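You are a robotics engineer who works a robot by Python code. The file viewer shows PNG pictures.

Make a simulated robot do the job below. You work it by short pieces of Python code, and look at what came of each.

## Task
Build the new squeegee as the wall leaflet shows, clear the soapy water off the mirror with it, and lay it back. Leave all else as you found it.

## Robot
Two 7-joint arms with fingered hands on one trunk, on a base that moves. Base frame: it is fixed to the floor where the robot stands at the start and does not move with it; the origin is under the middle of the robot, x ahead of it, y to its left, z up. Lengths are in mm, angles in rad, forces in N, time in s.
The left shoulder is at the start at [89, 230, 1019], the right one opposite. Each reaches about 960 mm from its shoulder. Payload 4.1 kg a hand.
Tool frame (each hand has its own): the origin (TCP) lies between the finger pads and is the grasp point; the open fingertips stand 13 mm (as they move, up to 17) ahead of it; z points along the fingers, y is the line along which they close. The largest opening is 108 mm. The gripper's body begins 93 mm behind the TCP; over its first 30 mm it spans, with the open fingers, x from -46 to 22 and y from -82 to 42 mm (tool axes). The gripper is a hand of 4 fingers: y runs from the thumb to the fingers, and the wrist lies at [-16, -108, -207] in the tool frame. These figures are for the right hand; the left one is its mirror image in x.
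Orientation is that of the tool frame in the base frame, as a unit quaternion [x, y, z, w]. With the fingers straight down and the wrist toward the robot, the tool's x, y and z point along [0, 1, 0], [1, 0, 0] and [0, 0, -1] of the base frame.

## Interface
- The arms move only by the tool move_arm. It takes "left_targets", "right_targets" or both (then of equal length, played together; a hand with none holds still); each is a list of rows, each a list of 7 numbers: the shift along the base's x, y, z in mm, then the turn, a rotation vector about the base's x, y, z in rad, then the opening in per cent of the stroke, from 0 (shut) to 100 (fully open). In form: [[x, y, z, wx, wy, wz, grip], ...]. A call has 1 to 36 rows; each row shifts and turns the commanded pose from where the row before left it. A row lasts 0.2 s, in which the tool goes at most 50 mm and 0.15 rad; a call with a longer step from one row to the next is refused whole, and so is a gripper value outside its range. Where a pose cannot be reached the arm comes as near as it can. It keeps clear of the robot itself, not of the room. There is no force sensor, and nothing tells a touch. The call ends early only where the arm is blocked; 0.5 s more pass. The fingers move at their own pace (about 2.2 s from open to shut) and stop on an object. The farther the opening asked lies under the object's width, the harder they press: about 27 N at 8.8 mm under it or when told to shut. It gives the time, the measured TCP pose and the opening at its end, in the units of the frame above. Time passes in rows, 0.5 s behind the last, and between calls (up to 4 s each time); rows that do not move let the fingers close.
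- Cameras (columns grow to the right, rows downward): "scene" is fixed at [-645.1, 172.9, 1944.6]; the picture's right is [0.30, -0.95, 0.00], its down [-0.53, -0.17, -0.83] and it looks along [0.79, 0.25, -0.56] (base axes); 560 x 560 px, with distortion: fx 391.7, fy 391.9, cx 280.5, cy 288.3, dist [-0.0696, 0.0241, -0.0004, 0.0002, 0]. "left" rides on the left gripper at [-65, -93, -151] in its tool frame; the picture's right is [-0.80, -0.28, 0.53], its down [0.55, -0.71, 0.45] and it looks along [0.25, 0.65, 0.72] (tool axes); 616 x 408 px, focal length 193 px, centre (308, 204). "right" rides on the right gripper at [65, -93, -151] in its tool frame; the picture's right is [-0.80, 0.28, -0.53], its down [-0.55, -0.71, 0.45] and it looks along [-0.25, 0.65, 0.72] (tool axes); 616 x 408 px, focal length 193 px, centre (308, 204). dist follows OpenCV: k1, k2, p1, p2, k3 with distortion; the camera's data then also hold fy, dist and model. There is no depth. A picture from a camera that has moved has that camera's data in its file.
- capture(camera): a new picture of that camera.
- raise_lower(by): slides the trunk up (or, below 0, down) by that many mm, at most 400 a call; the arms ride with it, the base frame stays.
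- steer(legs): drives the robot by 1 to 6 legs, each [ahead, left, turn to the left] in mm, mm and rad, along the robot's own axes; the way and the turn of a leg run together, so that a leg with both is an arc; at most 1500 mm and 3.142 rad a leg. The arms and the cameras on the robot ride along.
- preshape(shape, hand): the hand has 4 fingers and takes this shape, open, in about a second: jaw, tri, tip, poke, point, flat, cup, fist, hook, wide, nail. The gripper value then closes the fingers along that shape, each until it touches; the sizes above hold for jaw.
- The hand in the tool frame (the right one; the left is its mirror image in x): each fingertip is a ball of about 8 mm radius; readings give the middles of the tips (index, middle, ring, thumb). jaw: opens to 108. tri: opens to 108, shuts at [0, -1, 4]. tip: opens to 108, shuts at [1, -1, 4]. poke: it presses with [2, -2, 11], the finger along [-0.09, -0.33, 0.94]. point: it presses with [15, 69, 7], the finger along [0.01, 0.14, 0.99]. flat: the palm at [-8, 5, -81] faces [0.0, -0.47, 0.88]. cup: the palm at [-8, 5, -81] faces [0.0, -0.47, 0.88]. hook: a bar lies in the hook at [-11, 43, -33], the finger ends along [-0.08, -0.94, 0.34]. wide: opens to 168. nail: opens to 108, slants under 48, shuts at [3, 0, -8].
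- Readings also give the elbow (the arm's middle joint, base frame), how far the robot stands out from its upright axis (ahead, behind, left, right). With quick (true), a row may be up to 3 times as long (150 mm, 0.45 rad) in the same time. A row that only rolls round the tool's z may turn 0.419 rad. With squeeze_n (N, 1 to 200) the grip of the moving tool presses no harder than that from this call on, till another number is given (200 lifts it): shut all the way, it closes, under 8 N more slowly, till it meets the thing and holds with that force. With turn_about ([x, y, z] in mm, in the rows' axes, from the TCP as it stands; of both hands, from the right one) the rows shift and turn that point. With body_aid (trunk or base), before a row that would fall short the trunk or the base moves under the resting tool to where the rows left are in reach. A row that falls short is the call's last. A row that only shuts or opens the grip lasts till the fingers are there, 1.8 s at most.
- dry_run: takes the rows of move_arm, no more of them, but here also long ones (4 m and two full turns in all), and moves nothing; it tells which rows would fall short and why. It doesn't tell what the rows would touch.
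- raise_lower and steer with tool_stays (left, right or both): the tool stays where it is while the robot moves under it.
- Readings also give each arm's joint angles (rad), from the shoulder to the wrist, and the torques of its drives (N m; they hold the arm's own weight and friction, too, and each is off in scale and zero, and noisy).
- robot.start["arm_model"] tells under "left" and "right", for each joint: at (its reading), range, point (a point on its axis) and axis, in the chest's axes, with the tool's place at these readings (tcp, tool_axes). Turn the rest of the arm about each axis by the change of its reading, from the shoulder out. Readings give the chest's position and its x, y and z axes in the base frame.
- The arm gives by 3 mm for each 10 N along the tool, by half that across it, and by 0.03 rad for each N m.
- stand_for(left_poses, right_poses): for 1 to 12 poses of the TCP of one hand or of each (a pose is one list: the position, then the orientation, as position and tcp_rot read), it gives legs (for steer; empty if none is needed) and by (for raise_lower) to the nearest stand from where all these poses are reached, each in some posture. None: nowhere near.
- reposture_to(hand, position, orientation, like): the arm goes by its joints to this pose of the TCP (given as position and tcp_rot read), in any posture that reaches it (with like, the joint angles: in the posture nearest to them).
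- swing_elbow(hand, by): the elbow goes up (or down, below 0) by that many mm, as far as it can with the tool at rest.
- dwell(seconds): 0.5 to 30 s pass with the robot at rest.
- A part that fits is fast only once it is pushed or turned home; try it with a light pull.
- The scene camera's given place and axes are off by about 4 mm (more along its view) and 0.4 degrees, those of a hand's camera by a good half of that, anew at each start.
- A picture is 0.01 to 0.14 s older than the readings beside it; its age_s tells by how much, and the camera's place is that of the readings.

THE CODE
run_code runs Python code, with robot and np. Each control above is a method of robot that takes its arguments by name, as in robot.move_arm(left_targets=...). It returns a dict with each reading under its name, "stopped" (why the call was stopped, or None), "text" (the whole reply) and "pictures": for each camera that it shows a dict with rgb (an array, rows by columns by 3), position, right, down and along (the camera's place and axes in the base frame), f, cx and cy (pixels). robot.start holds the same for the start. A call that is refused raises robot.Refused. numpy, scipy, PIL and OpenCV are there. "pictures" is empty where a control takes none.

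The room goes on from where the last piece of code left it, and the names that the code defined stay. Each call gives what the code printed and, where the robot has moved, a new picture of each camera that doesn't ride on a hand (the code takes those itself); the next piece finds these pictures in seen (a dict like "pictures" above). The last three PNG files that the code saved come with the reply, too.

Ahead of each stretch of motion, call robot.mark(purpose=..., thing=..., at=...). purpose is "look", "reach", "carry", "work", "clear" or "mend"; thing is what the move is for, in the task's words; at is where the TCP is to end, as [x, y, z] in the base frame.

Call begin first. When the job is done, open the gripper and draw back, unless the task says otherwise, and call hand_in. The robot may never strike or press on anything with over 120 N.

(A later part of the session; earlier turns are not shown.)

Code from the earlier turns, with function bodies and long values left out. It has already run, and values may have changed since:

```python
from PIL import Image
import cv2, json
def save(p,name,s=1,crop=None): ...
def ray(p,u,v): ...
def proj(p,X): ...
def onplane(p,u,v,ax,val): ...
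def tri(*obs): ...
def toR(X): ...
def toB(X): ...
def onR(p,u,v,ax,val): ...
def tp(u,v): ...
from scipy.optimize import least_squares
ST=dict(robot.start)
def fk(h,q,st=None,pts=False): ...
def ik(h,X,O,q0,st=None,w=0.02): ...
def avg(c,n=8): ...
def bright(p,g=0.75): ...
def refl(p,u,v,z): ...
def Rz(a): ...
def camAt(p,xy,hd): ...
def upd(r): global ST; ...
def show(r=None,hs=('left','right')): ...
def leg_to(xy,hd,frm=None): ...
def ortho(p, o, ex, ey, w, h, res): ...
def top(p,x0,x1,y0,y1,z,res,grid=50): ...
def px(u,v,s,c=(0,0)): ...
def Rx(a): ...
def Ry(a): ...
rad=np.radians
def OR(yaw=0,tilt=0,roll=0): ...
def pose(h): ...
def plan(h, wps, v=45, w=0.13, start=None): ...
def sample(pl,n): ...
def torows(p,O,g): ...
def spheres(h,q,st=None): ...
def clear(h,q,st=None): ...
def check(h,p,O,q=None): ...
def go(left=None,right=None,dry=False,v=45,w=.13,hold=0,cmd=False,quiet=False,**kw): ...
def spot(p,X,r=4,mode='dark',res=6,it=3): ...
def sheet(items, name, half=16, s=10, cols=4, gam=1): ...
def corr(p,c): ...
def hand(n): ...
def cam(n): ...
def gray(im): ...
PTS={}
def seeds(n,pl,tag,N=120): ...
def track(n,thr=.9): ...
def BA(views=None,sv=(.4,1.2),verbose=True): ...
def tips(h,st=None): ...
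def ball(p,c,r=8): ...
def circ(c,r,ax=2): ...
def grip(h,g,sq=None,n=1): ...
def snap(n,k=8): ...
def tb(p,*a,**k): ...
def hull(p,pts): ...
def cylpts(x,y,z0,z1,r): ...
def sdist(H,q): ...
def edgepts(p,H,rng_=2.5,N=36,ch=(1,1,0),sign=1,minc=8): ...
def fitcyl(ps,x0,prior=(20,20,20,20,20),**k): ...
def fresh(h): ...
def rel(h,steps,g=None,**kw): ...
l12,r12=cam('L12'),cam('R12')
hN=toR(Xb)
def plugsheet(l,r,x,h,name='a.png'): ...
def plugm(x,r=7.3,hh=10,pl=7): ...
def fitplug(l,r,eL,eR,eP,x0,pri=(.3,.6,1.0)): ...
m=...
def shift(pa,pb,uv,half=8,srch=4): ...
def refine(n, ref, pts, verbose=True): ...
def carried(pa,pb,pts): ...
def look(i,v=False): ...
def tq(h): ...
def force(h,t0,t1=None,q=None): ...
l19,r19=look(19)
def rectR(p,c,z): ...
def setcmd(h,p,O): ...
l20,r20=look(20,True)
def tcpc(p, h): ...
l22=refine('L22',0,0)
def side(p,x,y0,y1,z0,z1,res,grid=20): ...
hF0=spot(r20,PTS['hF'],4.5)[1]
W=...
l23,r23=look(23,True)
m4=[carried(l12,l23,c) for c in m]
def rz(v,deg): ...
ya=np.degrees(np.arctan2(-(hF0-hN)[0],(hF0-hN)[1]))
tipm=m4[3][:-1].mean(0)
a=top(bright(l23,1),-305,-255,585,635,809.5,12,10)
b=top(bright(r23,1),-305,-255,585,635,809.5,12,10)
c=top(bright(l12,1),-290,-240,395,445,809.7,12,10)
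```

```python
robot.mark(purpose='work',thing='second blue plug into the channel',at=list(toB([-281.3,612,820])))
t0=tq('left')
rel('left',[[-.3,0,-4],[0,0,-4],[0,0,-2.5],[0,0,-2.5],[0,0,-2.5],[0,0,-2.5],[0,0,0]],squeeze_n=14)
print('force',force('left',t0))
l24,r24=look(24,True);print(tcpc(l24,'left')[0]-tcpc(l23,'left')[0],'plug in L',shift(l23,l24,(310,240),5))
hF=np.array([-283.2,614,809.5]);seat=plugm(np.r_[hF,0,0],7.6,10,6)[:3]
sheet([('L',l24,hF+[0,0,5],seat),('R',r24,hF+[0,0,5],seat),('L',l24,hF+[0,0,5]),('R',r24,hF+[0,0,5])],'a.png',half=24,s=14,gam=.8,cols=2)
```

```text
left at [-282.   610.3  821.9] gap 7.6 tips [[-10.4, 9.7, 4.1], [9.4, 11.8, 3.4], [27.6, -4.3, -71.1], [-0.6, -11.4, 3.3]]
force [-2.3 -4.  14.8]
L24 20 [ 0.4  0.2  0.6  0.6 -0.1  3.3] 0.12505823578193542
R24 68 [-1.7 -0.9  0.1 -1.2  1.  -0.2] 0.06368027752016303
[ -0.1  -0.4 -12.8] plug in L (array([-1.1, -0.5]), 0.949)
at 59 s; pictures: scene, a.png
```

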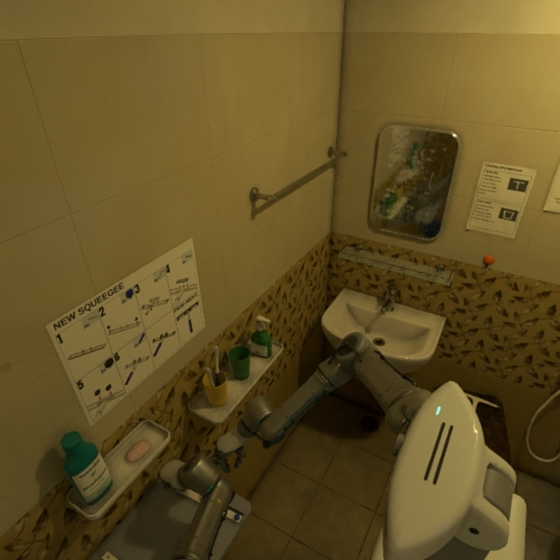

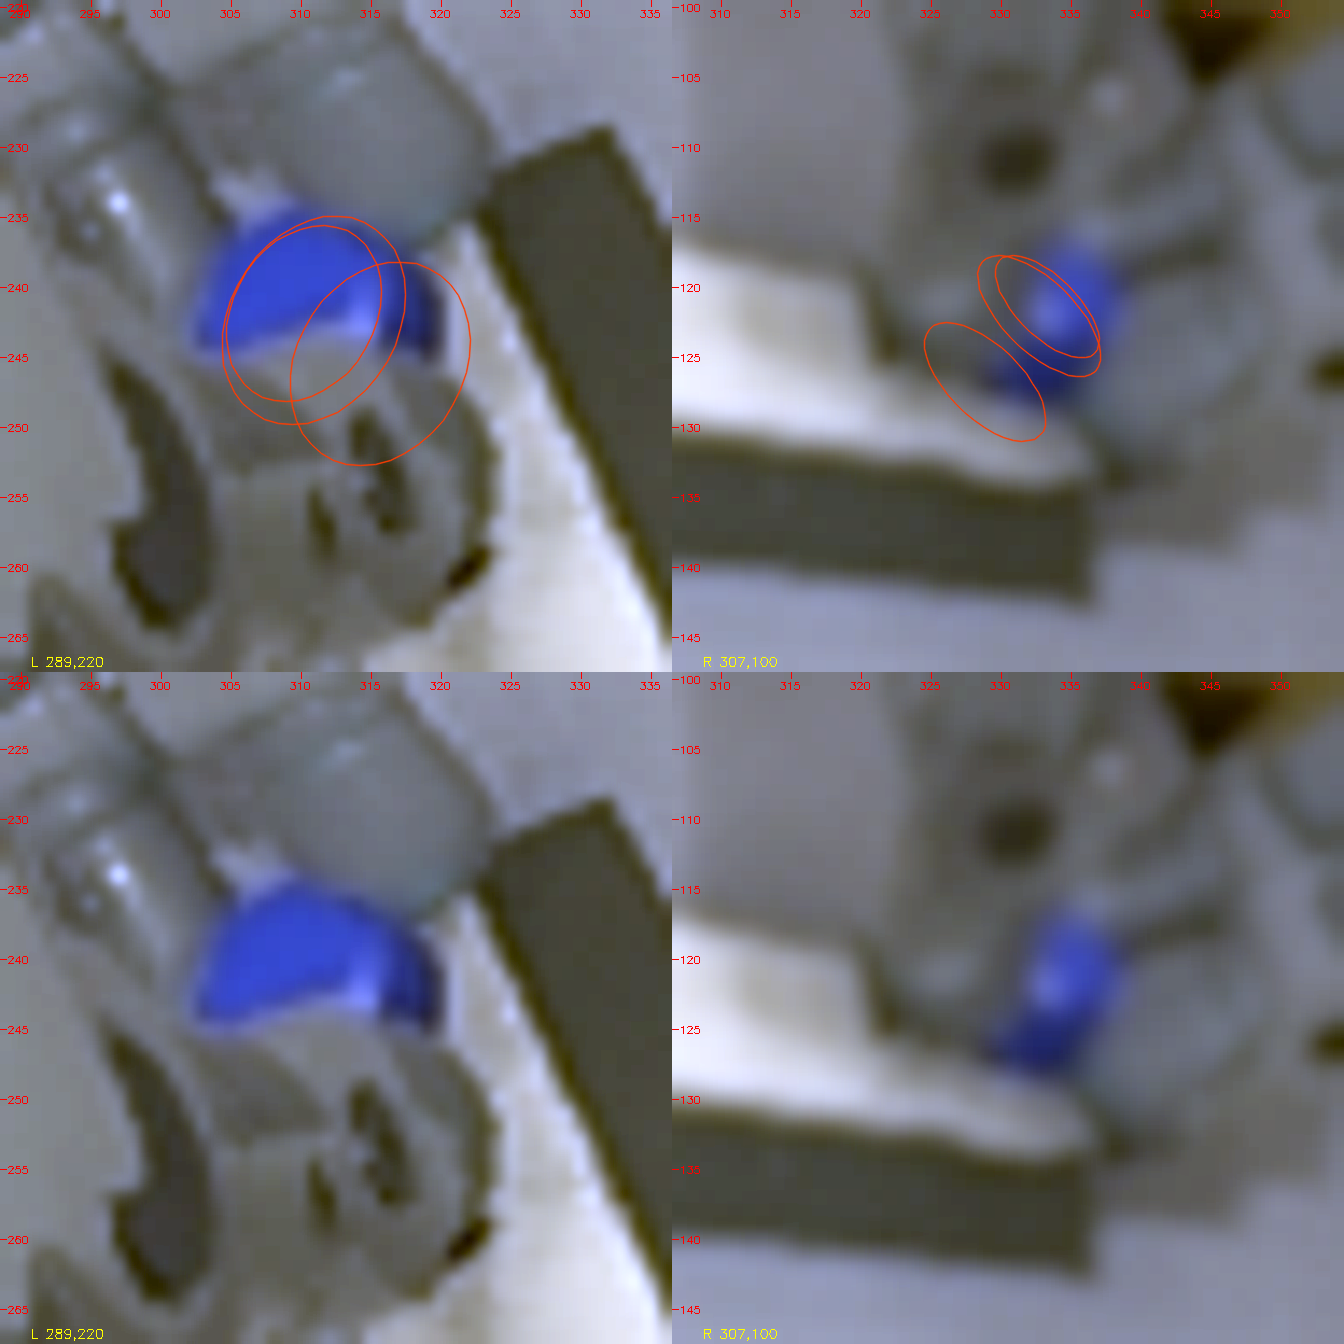

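```python
rel('left',[[0,0,-1.5],[0,0,-1.5]],squeeze_n=20)
print('force',force('left',t0))
rel('left',[[0,0,4.5]],15)
rel('left',[[0,1.5,6],[0,1.5,8],[0,6,3],[0,10,0],[0,0,0]])
l25,r25=look(25,True);tl=tips('left');print(tl,tcpc(l25,'left')[0],clear('left',ST['left_joint angles']))
sheet([('L',l25,hF+[0,0,5],seat+[ball(l25,tl[3],7.7)]),('R',r25,hF+[0,0,10],seat+[ball(r25,tl[3],7.7)]),('L',l25,hF+[0,0,5]),('R',r25,hF+[0,0,10])],'a.png',half=24,s=14,gam=.8,cols=2)
```

```text
left at [-281.8  610.5  821.7] gap 6.5 tips [[-10.4, 9.7, 4.1], [8.5, 11.5, 4.0], [27.6, -4.3, -71.1], [-0.6, -11.4, 3.3]]
force [-3.6 -3.  17.5]
left at [-281.7  610.6  821.7] gap 10.2 tips [[-10.1, 13.6, 4.9], [10.6, 12.7, 3.9], [27.6, -4.3, -71.1], [-0.8, -11.4, 2.3]]
left at [-282.9  631.7  834.8] gap 16.6 tips [[-9.0, 15.9, 4.1], [10.4, 15.4, 4.5], [26.6, -8.2, -59.8], [0.6, -17.1, 3.3]]
L25 25 [ 0.5 -0.3  0.3 -0.5 -0.3  3.6] 0.19134485932391954
R25 63 [-1.7 -0.4  0.1 -0.2 -0.1 -0.1] 0.0822758570855342
[[-273.9  647.9  831.7]
 [-293.3  647.4  831.3]
 [-309.3  619.7  894. ]
 [-283.5  614.9  830.4]] [-283.   630.5  835.2] (8, 'fing', 'wall')
at 62 s; pictures: scene, a.png
```

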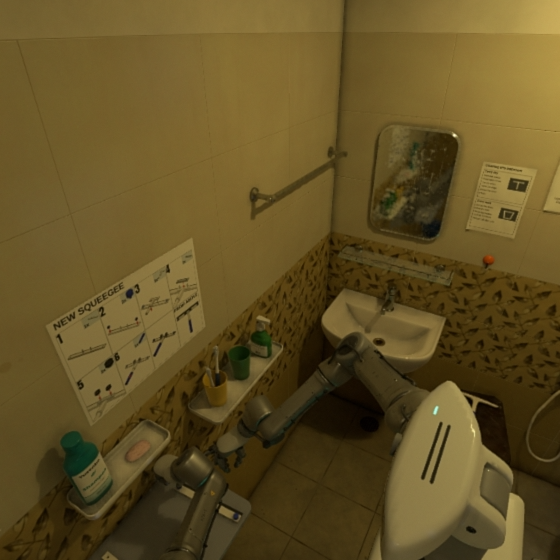

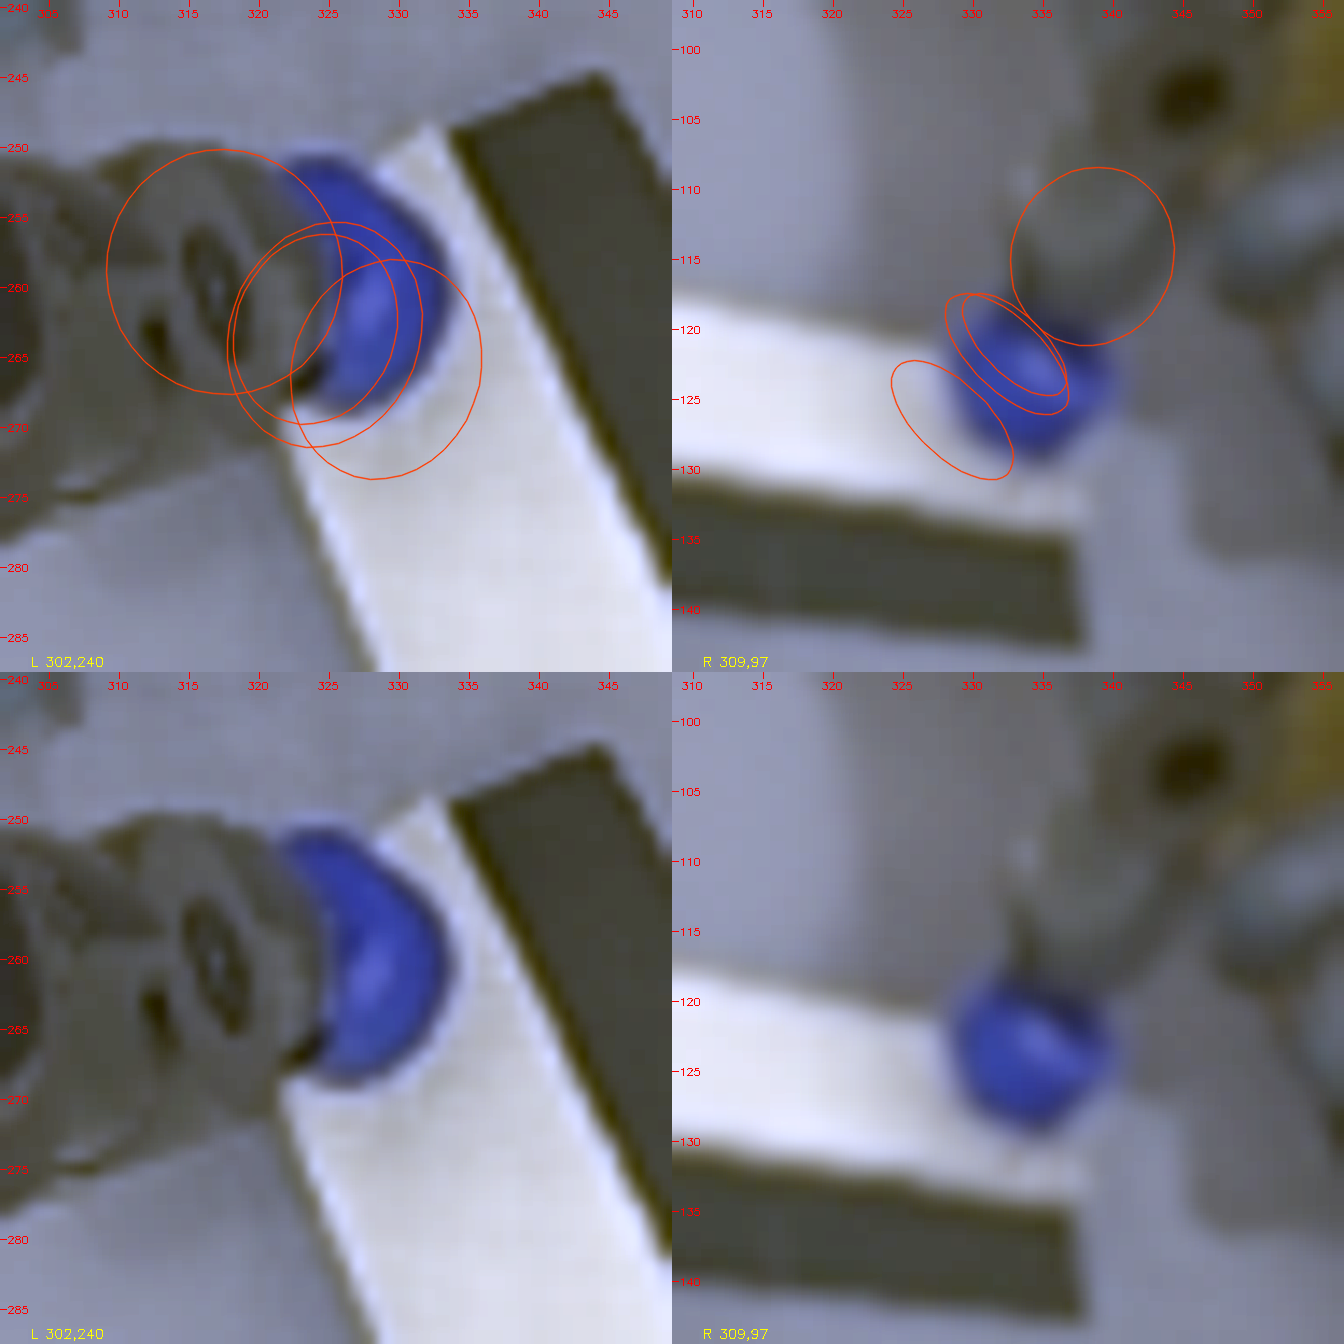

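```python
t0=tq('left')
rel('left',[[0,.5,-3],[0,0,-3],[0,0,-3],[0,0,-3],[0,0,-2.5],[0,0,0]])
print('force',force('left',t0))
l26,r26=look(26,True);tl=tips('left');print(tl,tcpc(l26,'left')[0])
a=top(bright(l26,1),-305,-255,590,640,809.5,12,10);b=top(bright(r26,1),-305,-255,590,640,809.5,12,10);c=top(bright(l19,1),-290,-240,395,445,809.7,12,10)
Image.fromarray(np.hstack([a,b,c])).save('a.png')
```

```text
left at [-282.   631.4  828. ] gap 16.1 tips [[-9.0, 15.9, 4.1], [10.4, 15.4, 4.5], [26.6, -8.2, -59.8], [-0.4, -15.1, 3.4]]
force [ 0.1 -1.8 13. ]
L26 23 [ 0.3 -0.6 -0.3 -0.4 -0.1  0.6] 0.16669535475062958
R26 62 [-1.2  0.1 -0.2 -0.1  1.2 -0.4] 0.08020516639411396
[[-273.   647.6  824.9]
 [-292.4  647.1  824.5]
 [-308.6  619.4  887.1]
 [-281.6  616.6  823.6]] [-281.9  630.9  827.4]
at 63 s; pictures: scene, a.png
```

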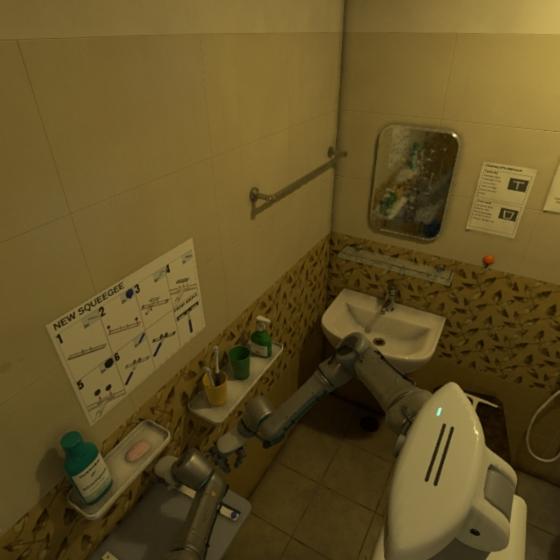

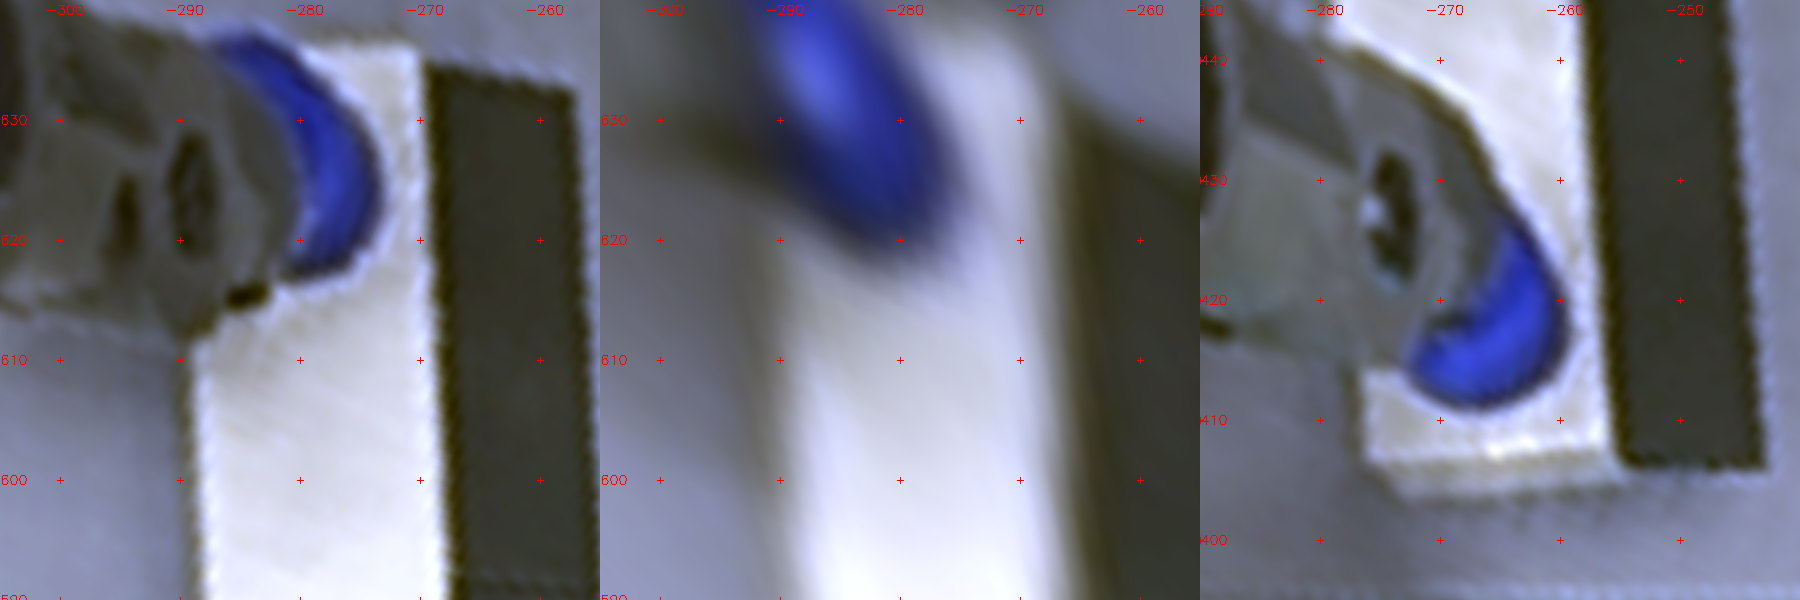

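```python
robot.mark(purpose='mend',thing='second blue plug into the channel',at=list(toB([-280,640,829])))
rel('left',[[0,0,8],[0,0,8.5],[2,4.5,1],[1,4.5,0],[0,0,0]])
l27,r27=look(27,True);tl=tips('left');print(tl,tcpc(l27,'left')[0],clear('left',ST['left_joint angles']))
a=top(bright(l27,1),-305,-255,590,640,809.5,12,10)
Image.fromarray(a).save('b.png')
hF=np.array([-280.3,624.5,809.5]);seat=plugm(np.r_[hF,0,0],7.6,10,6)[:3]
sheet([('L',l27,hF+[0,0,5],seat+[ball(l27,tl[3],7.7)]),('R',r27,hF+[0,0,10],seat+[ball(r27,tl[3],7.7)])],'a.png',half=24,s=14,gam=.8,cols=2)
```

```text
left at [-280.2  640.6  838.4] gap 16.5 tips [[-9.0, 15.9, 4.1], [10.4, 15.4, 4.5], [26.6, -8.2, -59.8], [0.2, -17.0, 2.2]]
L27 27 [ 0.7  0.6  0.  -1.2  0.7  2. ] 0.16021382667490514
R27 62 [-1.6 -1.5 -1.1 -0.8  0.1 -0.4] 0.08949076212405771
[[-271.2  656.8  835.4]
 [-290.6  656.3  834.9]
 [-306.7  628.5  897.6]
 [-280.4  623.8  835.1]] [-280.   640.7  837.4] (-2, 'fing', 'wall')
at 65 s; pictures: scene, b.png, a.png
```

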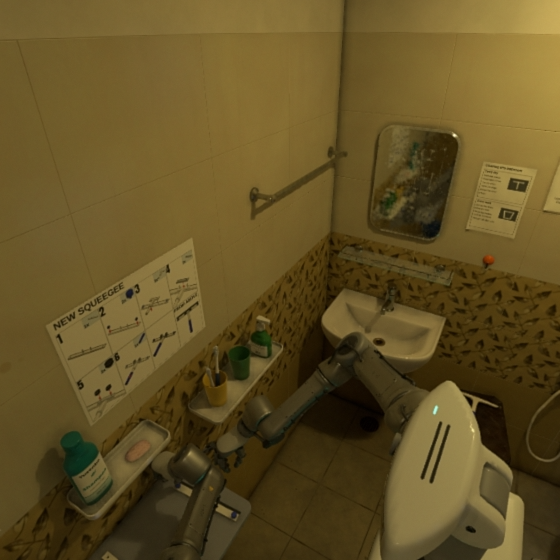

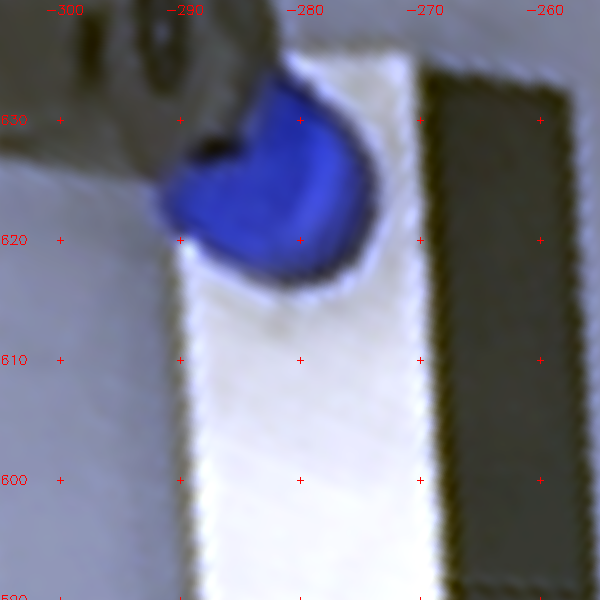

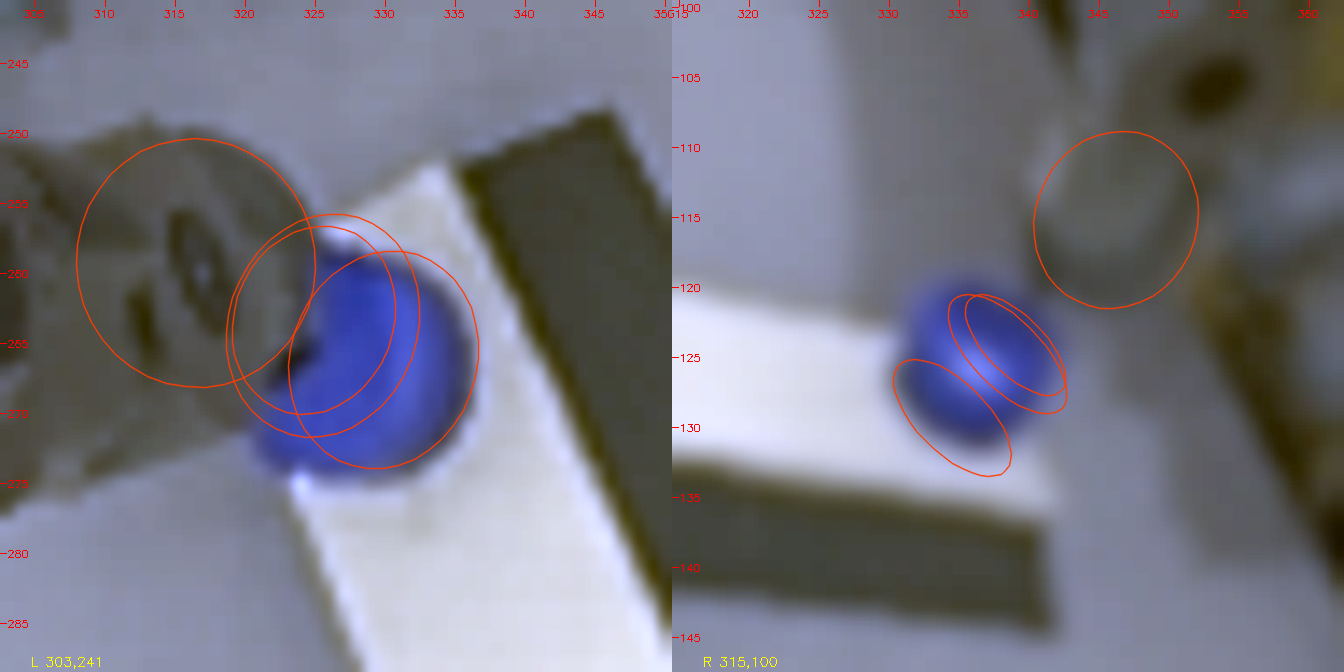

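```python
PS=np.array([7.6,10,6.])
def fitplug2(l,r,eL,eR,x0):
    def f(x):
        hd=np.vstack(plugm(x,*PS)[:3]);return np.r_[sdist(hull(l,hd),np.array(eL))/.4,sdist(hull(r,hd),np.array(eR))/.4,x[3:5]/40]
    s=least_squares(f,x0);print('fit',s.x,'rms',np.sqrt(np.mean(s.fun**2)).round(2),'sd',np.sqrt(np.diag(np.linalg.inv(s.jac.T@s.jac))))
    m=plugm(s.x,*PS);print('tip',m[3][:-1].mean(0),'top',m[2][:-1].mean(0),'lowest head',m[0][:,2].min());return s.x,m
eL=[(327,258.3),(331,259.3),(334.5,262),(336.3,266),(335.5,270.5),(332.5,274),(328,275),(324,274.7),(321.3,273.3),(320.3,271)]
eR=[(330.3,126),(331.3,122.5),(333.5,120),(336.5,119),(340,120.5),(342.3,124),(341.3,127.5),(339,130.3),(336,131.7),(333,130.5),(331,128.5)]
for t in(0,20): x2,m2=fitplug2(l27,r27,eL,eR,[-280.5,622,812,t,0])
hF=onR(l27,334,251.7,2,809.5)-rz([10.2,11.1,0],4);print('hole',hF)
sheet([('L',l27,hF+[0,0,5],m2+[circ(hF,2.5)]),('R',r27,hF+[0,0,6],m2+[circ(hF,2.5)]),('L',l27,hF+[0,0,5]),('R',r27,hF+[0,0,6])],'a.png',half=16,s=20,gam=.8,cols=2)
```

```text
fit [-280.6  622.9  812.    12.7    2.8] rms 0.64 sd [0.3 0.3 0.4 3.5 3.8]
tip [-280.8  624.2  806.1] top [-280.1  620.7  821.7] lowest head 810.2773747218995
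fit [-280.6  622.9  812.    12.7    2.8] rms 0.64 sd [0.3 0.3 0.5 3.6 3.9]
tip [-280.8  624.2  806.1] top [-280.1  620.7  821.7] lowest head 810.2768304359397
hole [-280.   623.9  809.5]
at 65 s; pictures: a.png
```

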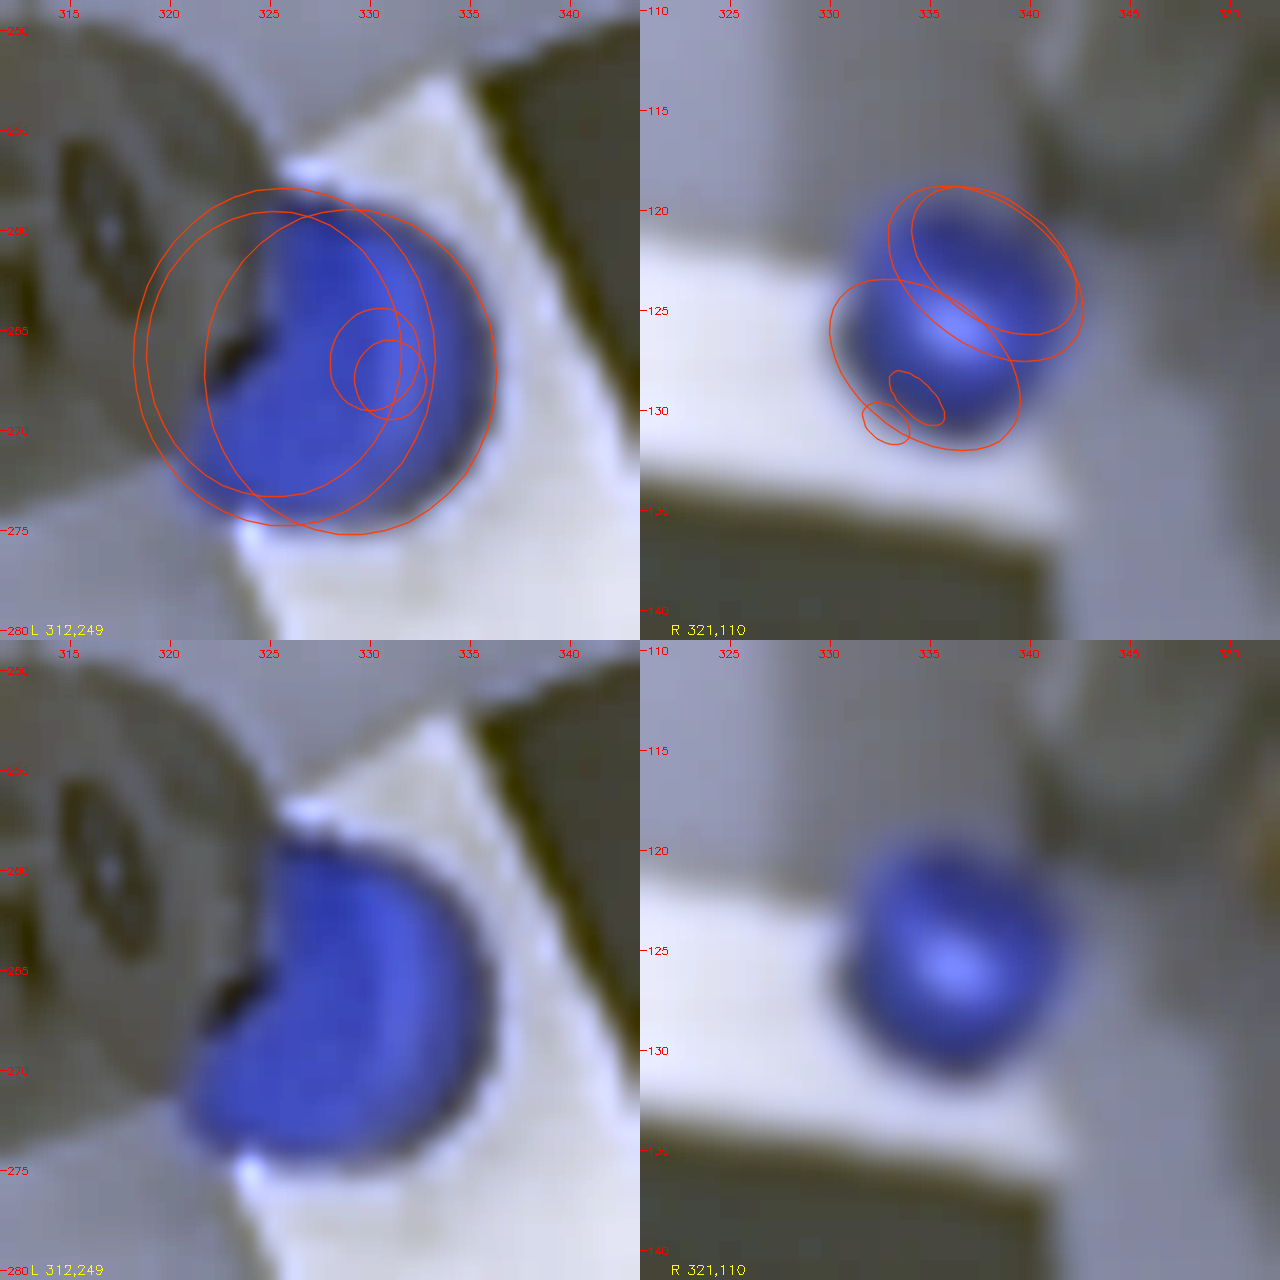

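```python
p,_=tcpc(l27,'left');d=np.array([-279.8,619.2,0])-p
rel('left',[[d[0]*.3,d[1]*.3,1.5],[d[0]*.4,d[1]*.4,0],[d[0]*.3,d[1]*.3,0],[0,0,-1.5],[0,0,0]],0,squeeze_n=27)
l28,r28=look(28,True);tl=tips('left');print(tl,tcpc(l28,'left')[0])
sheet([('L',l28,hF+[0,0,15],[m2[2]]+[ball(l28,c,7.7) for c in tl[[0,1,3]]]),('R',r28,hF+[0,0,15],[m2[2]]+[ball(r28,c,7.7) for c in tl[[0,1,3]]])],'a.png',half=24,s=14,gam=.8,cols=2)
```

```text
left at [-278.3  618.3  839.4] gap 0.0 tips [[-9.8, 6.8, 4.1], [9.7, -4.5, -0.5], [27.0, -7.3, -63.2], [-3.0, -0.1, 0.8]]
L28 24 [ 0.1  0.7 -0.  -2.6  0.7  3.8] 0.1231694535564003
R28 65 [-1.6 -1.7 -1.1 -1.   0.1 -0.4] 0.10019316332382289
[[-268.5  625.4  835.7]
 [-288.   613.8  839.6]
 [-305.2  606.8  902. ]
 [-275.3  618.3  838.6]] [-279.7  618.9  837.7]
at 66 s; pictures: scene, a.png
```

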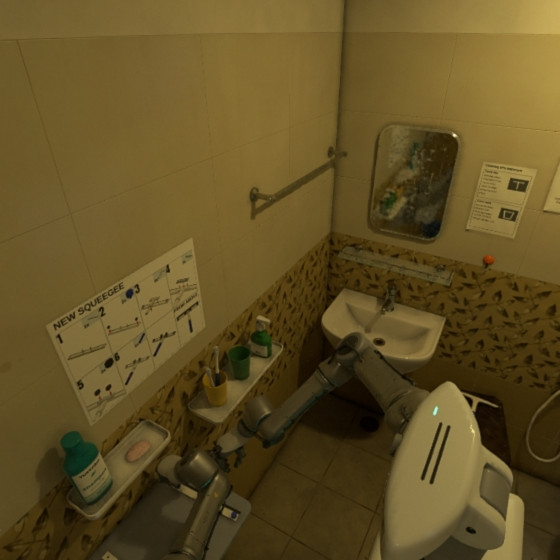

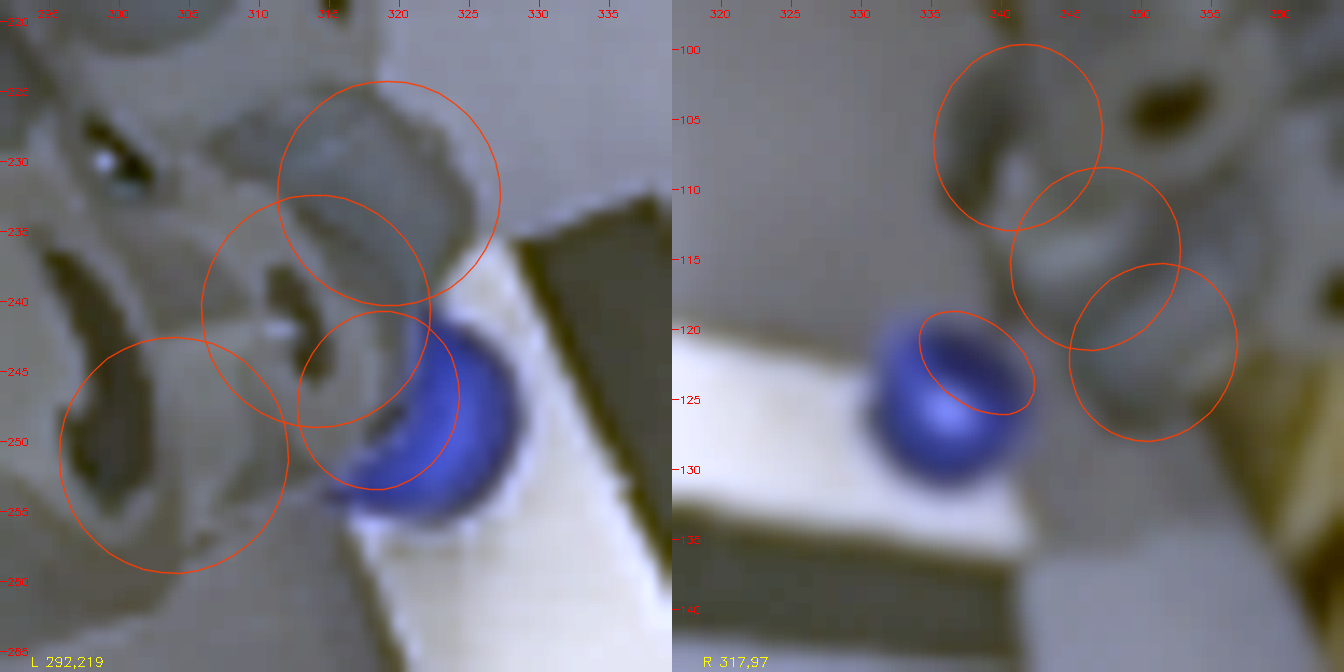

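```python
grip('left',3)
l28,r28=look(28,True);tl=tips('left');print(tl,tcpc(l28,'left')[0])
sheet([('L',l28,hF+[0,0,15],[m2[2]]+[ball(l28,c,7.7) for c in tl[[0,1,3]]]),('R',r28,hF+[0,0,15],[m2[2]]+[ball(r28,c,7.7) for c in tl[[0,1,3]]])],'a.png',half=24,s=14,gam=.8,cols=2)
```

```text
left gap 3.8 at [-278.3  618.3  839.4] tips [[-10.3, 9.3, 5.2], [10.6, 9.0, 4.5], [26.7, -7.2, -59.7], [-1.5, -8.8, 3.3]]
L28 24 [ 0.1  0.6 -0.1 -2.8  0.7  3.8] 0.1483284926103181
R28 68 [-1.7 -1.7 -1.2 -1.   0.1 -0.4] 0.06738125684631953
[[-268.   627.9  834.8]
 [-288.9  627.6  835.5]
 [-304.9  607.2  898.5]
 [-276.8  609.7  835.5]] [-279.7  618.9  837.8]
at 67 s; pictures: scene, a.png
```

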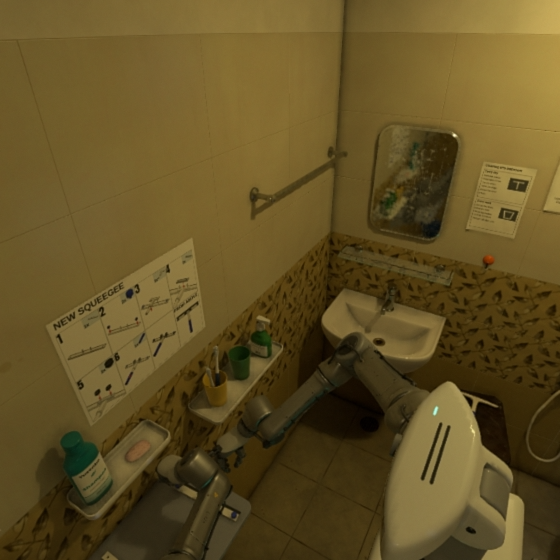

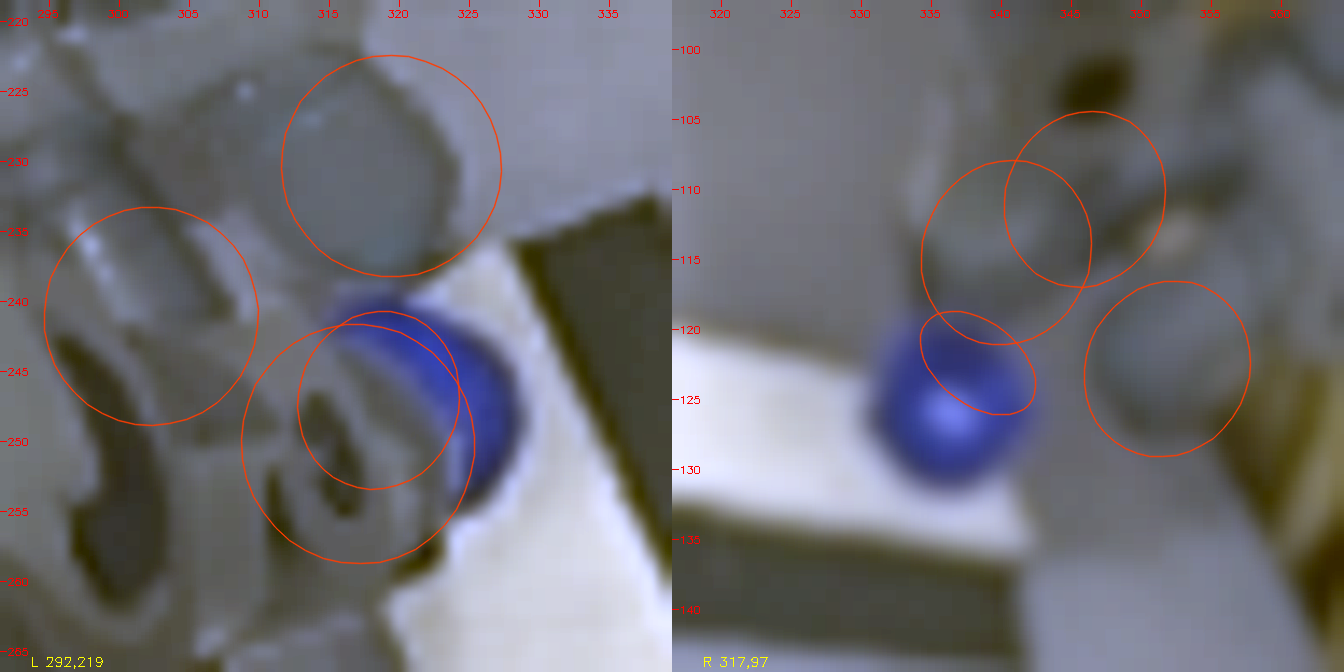

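```python
t0=tq('left')
rel('left',[[-.3,0,-4],[0,0,-3],[0,0,-2.5],[0,0,-2.5],[0,0,0]])
print('force',force('left',t0))
def plugview(i):
    l,r=look(i);tl=tips('left');print(tl,tcpc(l,'left')[0])
    sheet([('L',l,hF+[0,0,5],seat),('R',r,hF+[0,0,6],seat),('L',l,hF+[0,0,5]),('R',r,hF+[0,0,6])],'a.png',half=20,s=16,gam=.8,cols=2);return l,r
seat=plugm(np.r_[hF,0,0],7.6,10,6)[:3]
l29,r29=plugview(29)
```

```text
left at [-278.1  619.9  827.4] gap 3.2 tips [[-10.3, 9.3, 5.2], [9.0, 10.2, 4.8], [26.7, -7.2, -59.7], [-1.5, -8.8, 3.3]]
force [-0.5  0.   4.7]
[[-267.8  629.5  822.8]
 [-287.1  630.4  823.3]
 [-304.8  608.7  886.5]
 [-276.6  611.3  823.5]] [-279.3  618.9  827.1]
at 68 s; pictures: scene, a.png
```

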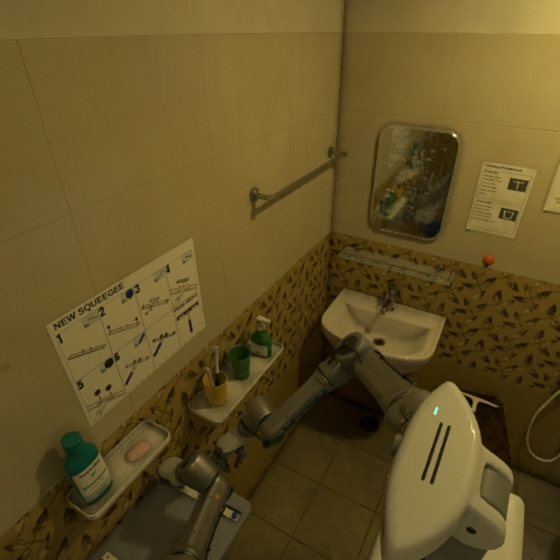

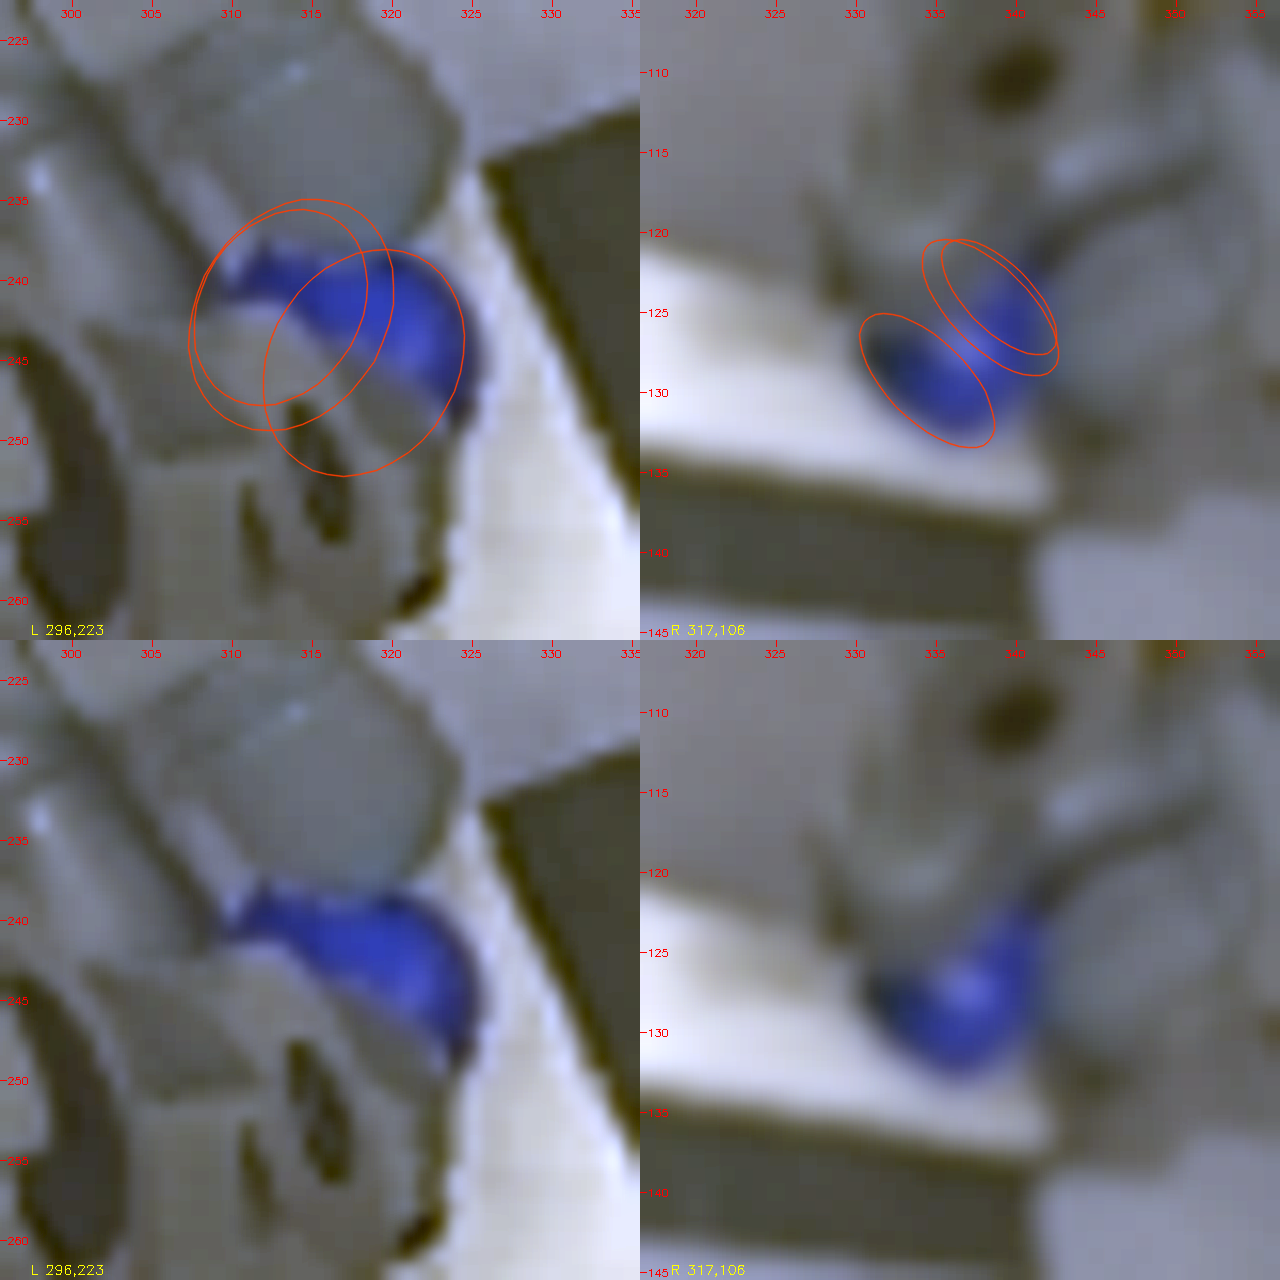

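```python
rel('left',[[0,0,-2.5],[0,0,-2.5],[0,0,-2.5],[0,0,-2.5],[0,0,0]])
print('force',force('left',t0))
l30,r30=plugview(30)
```

```text
left at [-277.6  619.2  824.6] gap 3.2 tips [[-8.7, 10.0, 3.7], [9.1, 10.2, 5.5], [26.7, -7.2, -59.7], [-0.7, -9.7, 3.8]]
force [-1.7 -3.4 18.3]
[[-268.8  629.4  821.6]
 [-286.6  629.8  819.8]
 [-304.3  607.9  883.6]
 [-276.9  609.8  820.1]] [-278.5  619.1  823.7]
at 69 s; pictures: scene, a.png
```

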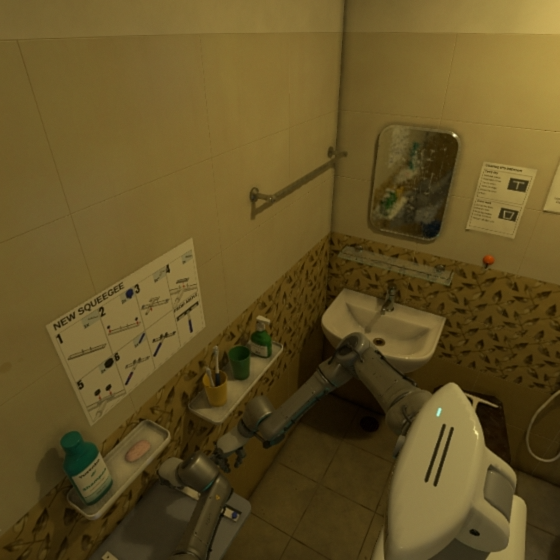

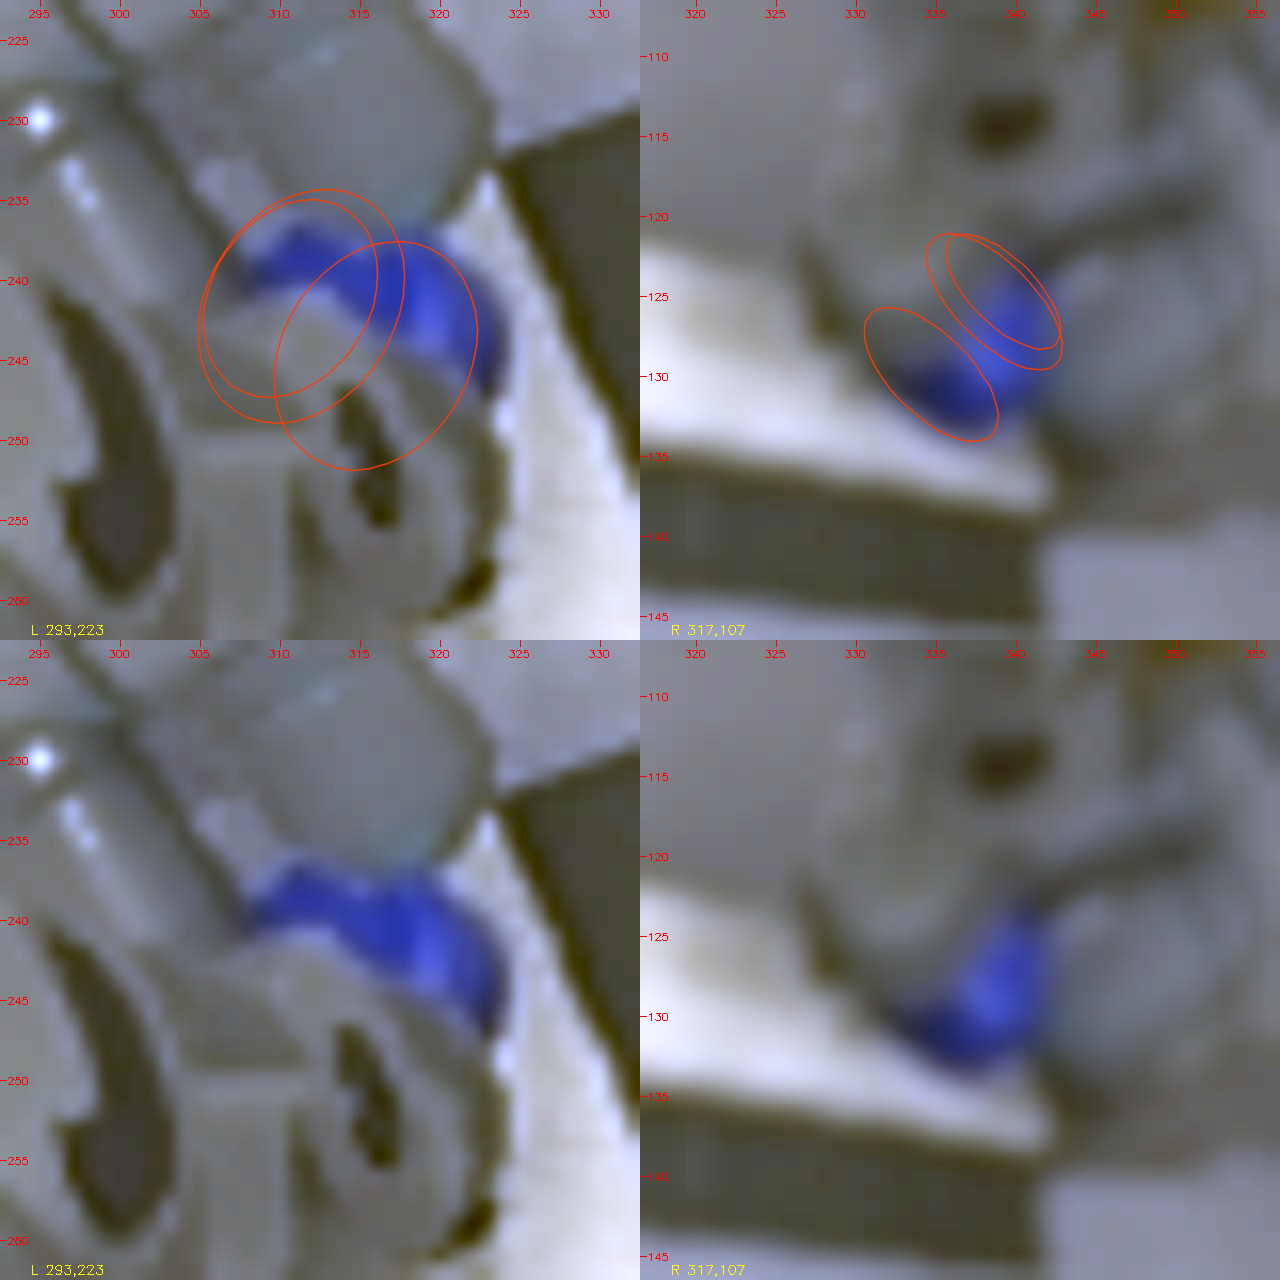

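```python
rel('left',[[0,0,-2],[0,0,-2.5],[0,0,0]])
print('force',force('left',t0))
l31,r31=look(31);print(tcpc(l31,'left')[0],tips('left'))
robot.mark(purpose='clear',thing='second blue plug',at=list(toB([-290,612,850])))
rel('left',[[0,0,10]],8)
rel('left',[[0,0,12],[0,-2,12],[-6,-4,8],[0,0,0]],12)
l32,r32=look(32,True)
a=top(bright(l32,1),-305,-255,595,645,809.5,12,10);b=top(bright(r32,1),-305,-255,595,645,809.5,12,10)
Image.fromarray(np.hstack([a,b])).save('b.png')
sheet([('L',l32,hF+[0,0,5],seat),('R',r32,hF+[0,0,6],seat),('L',l32,hF+[0,0,5]),('R',r32,hF+[0,0,6])],'a.png',half=20,s=16,gam=.8,cols=2)
```

```text
left at [-278.9  621.6  823.2] gap 3.8 tips [[-10.1, 10.2, 3.5], [9.4, 10.1, 3.9], [26.7, -7.2, -59.7], [-1.0, -10.5, 3.2]]
force [-4.1 -4.7 28.1]
[-279.1  619.9  822.8] [[-268.8  632.1  820.5]
 [-288.3  632.   820. ]
 [-305.8  610.   882.1]
 [-277.9  611.4  819.2]]
left at [-279.7  619.9  822.5] gap 7.7 tips [[-7.7, 12.1, 4.0], [8.7, 10.2, 4.0], [26.7, -7.2, -59.7], [-0.3, -13.8, 4.5]]
left at [-285.3  612.7  854.2] gap 13.5 tips [[-8.6, 14.0, 3.7], [9.5, 14.1, 4.0], [26.7, -7.2, -59.7], [0.3, -15.3, 2.8]]
L32 31 [-0.4  0.1  0.4 -1.6  0.8  2.4] 0.15227250363578548
R32 66 [-1.1  0.  -0.6  0.6  1.5  1.6] 0.09054442549282982
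at 73 s; pictures: scene, b.png, a.png
```

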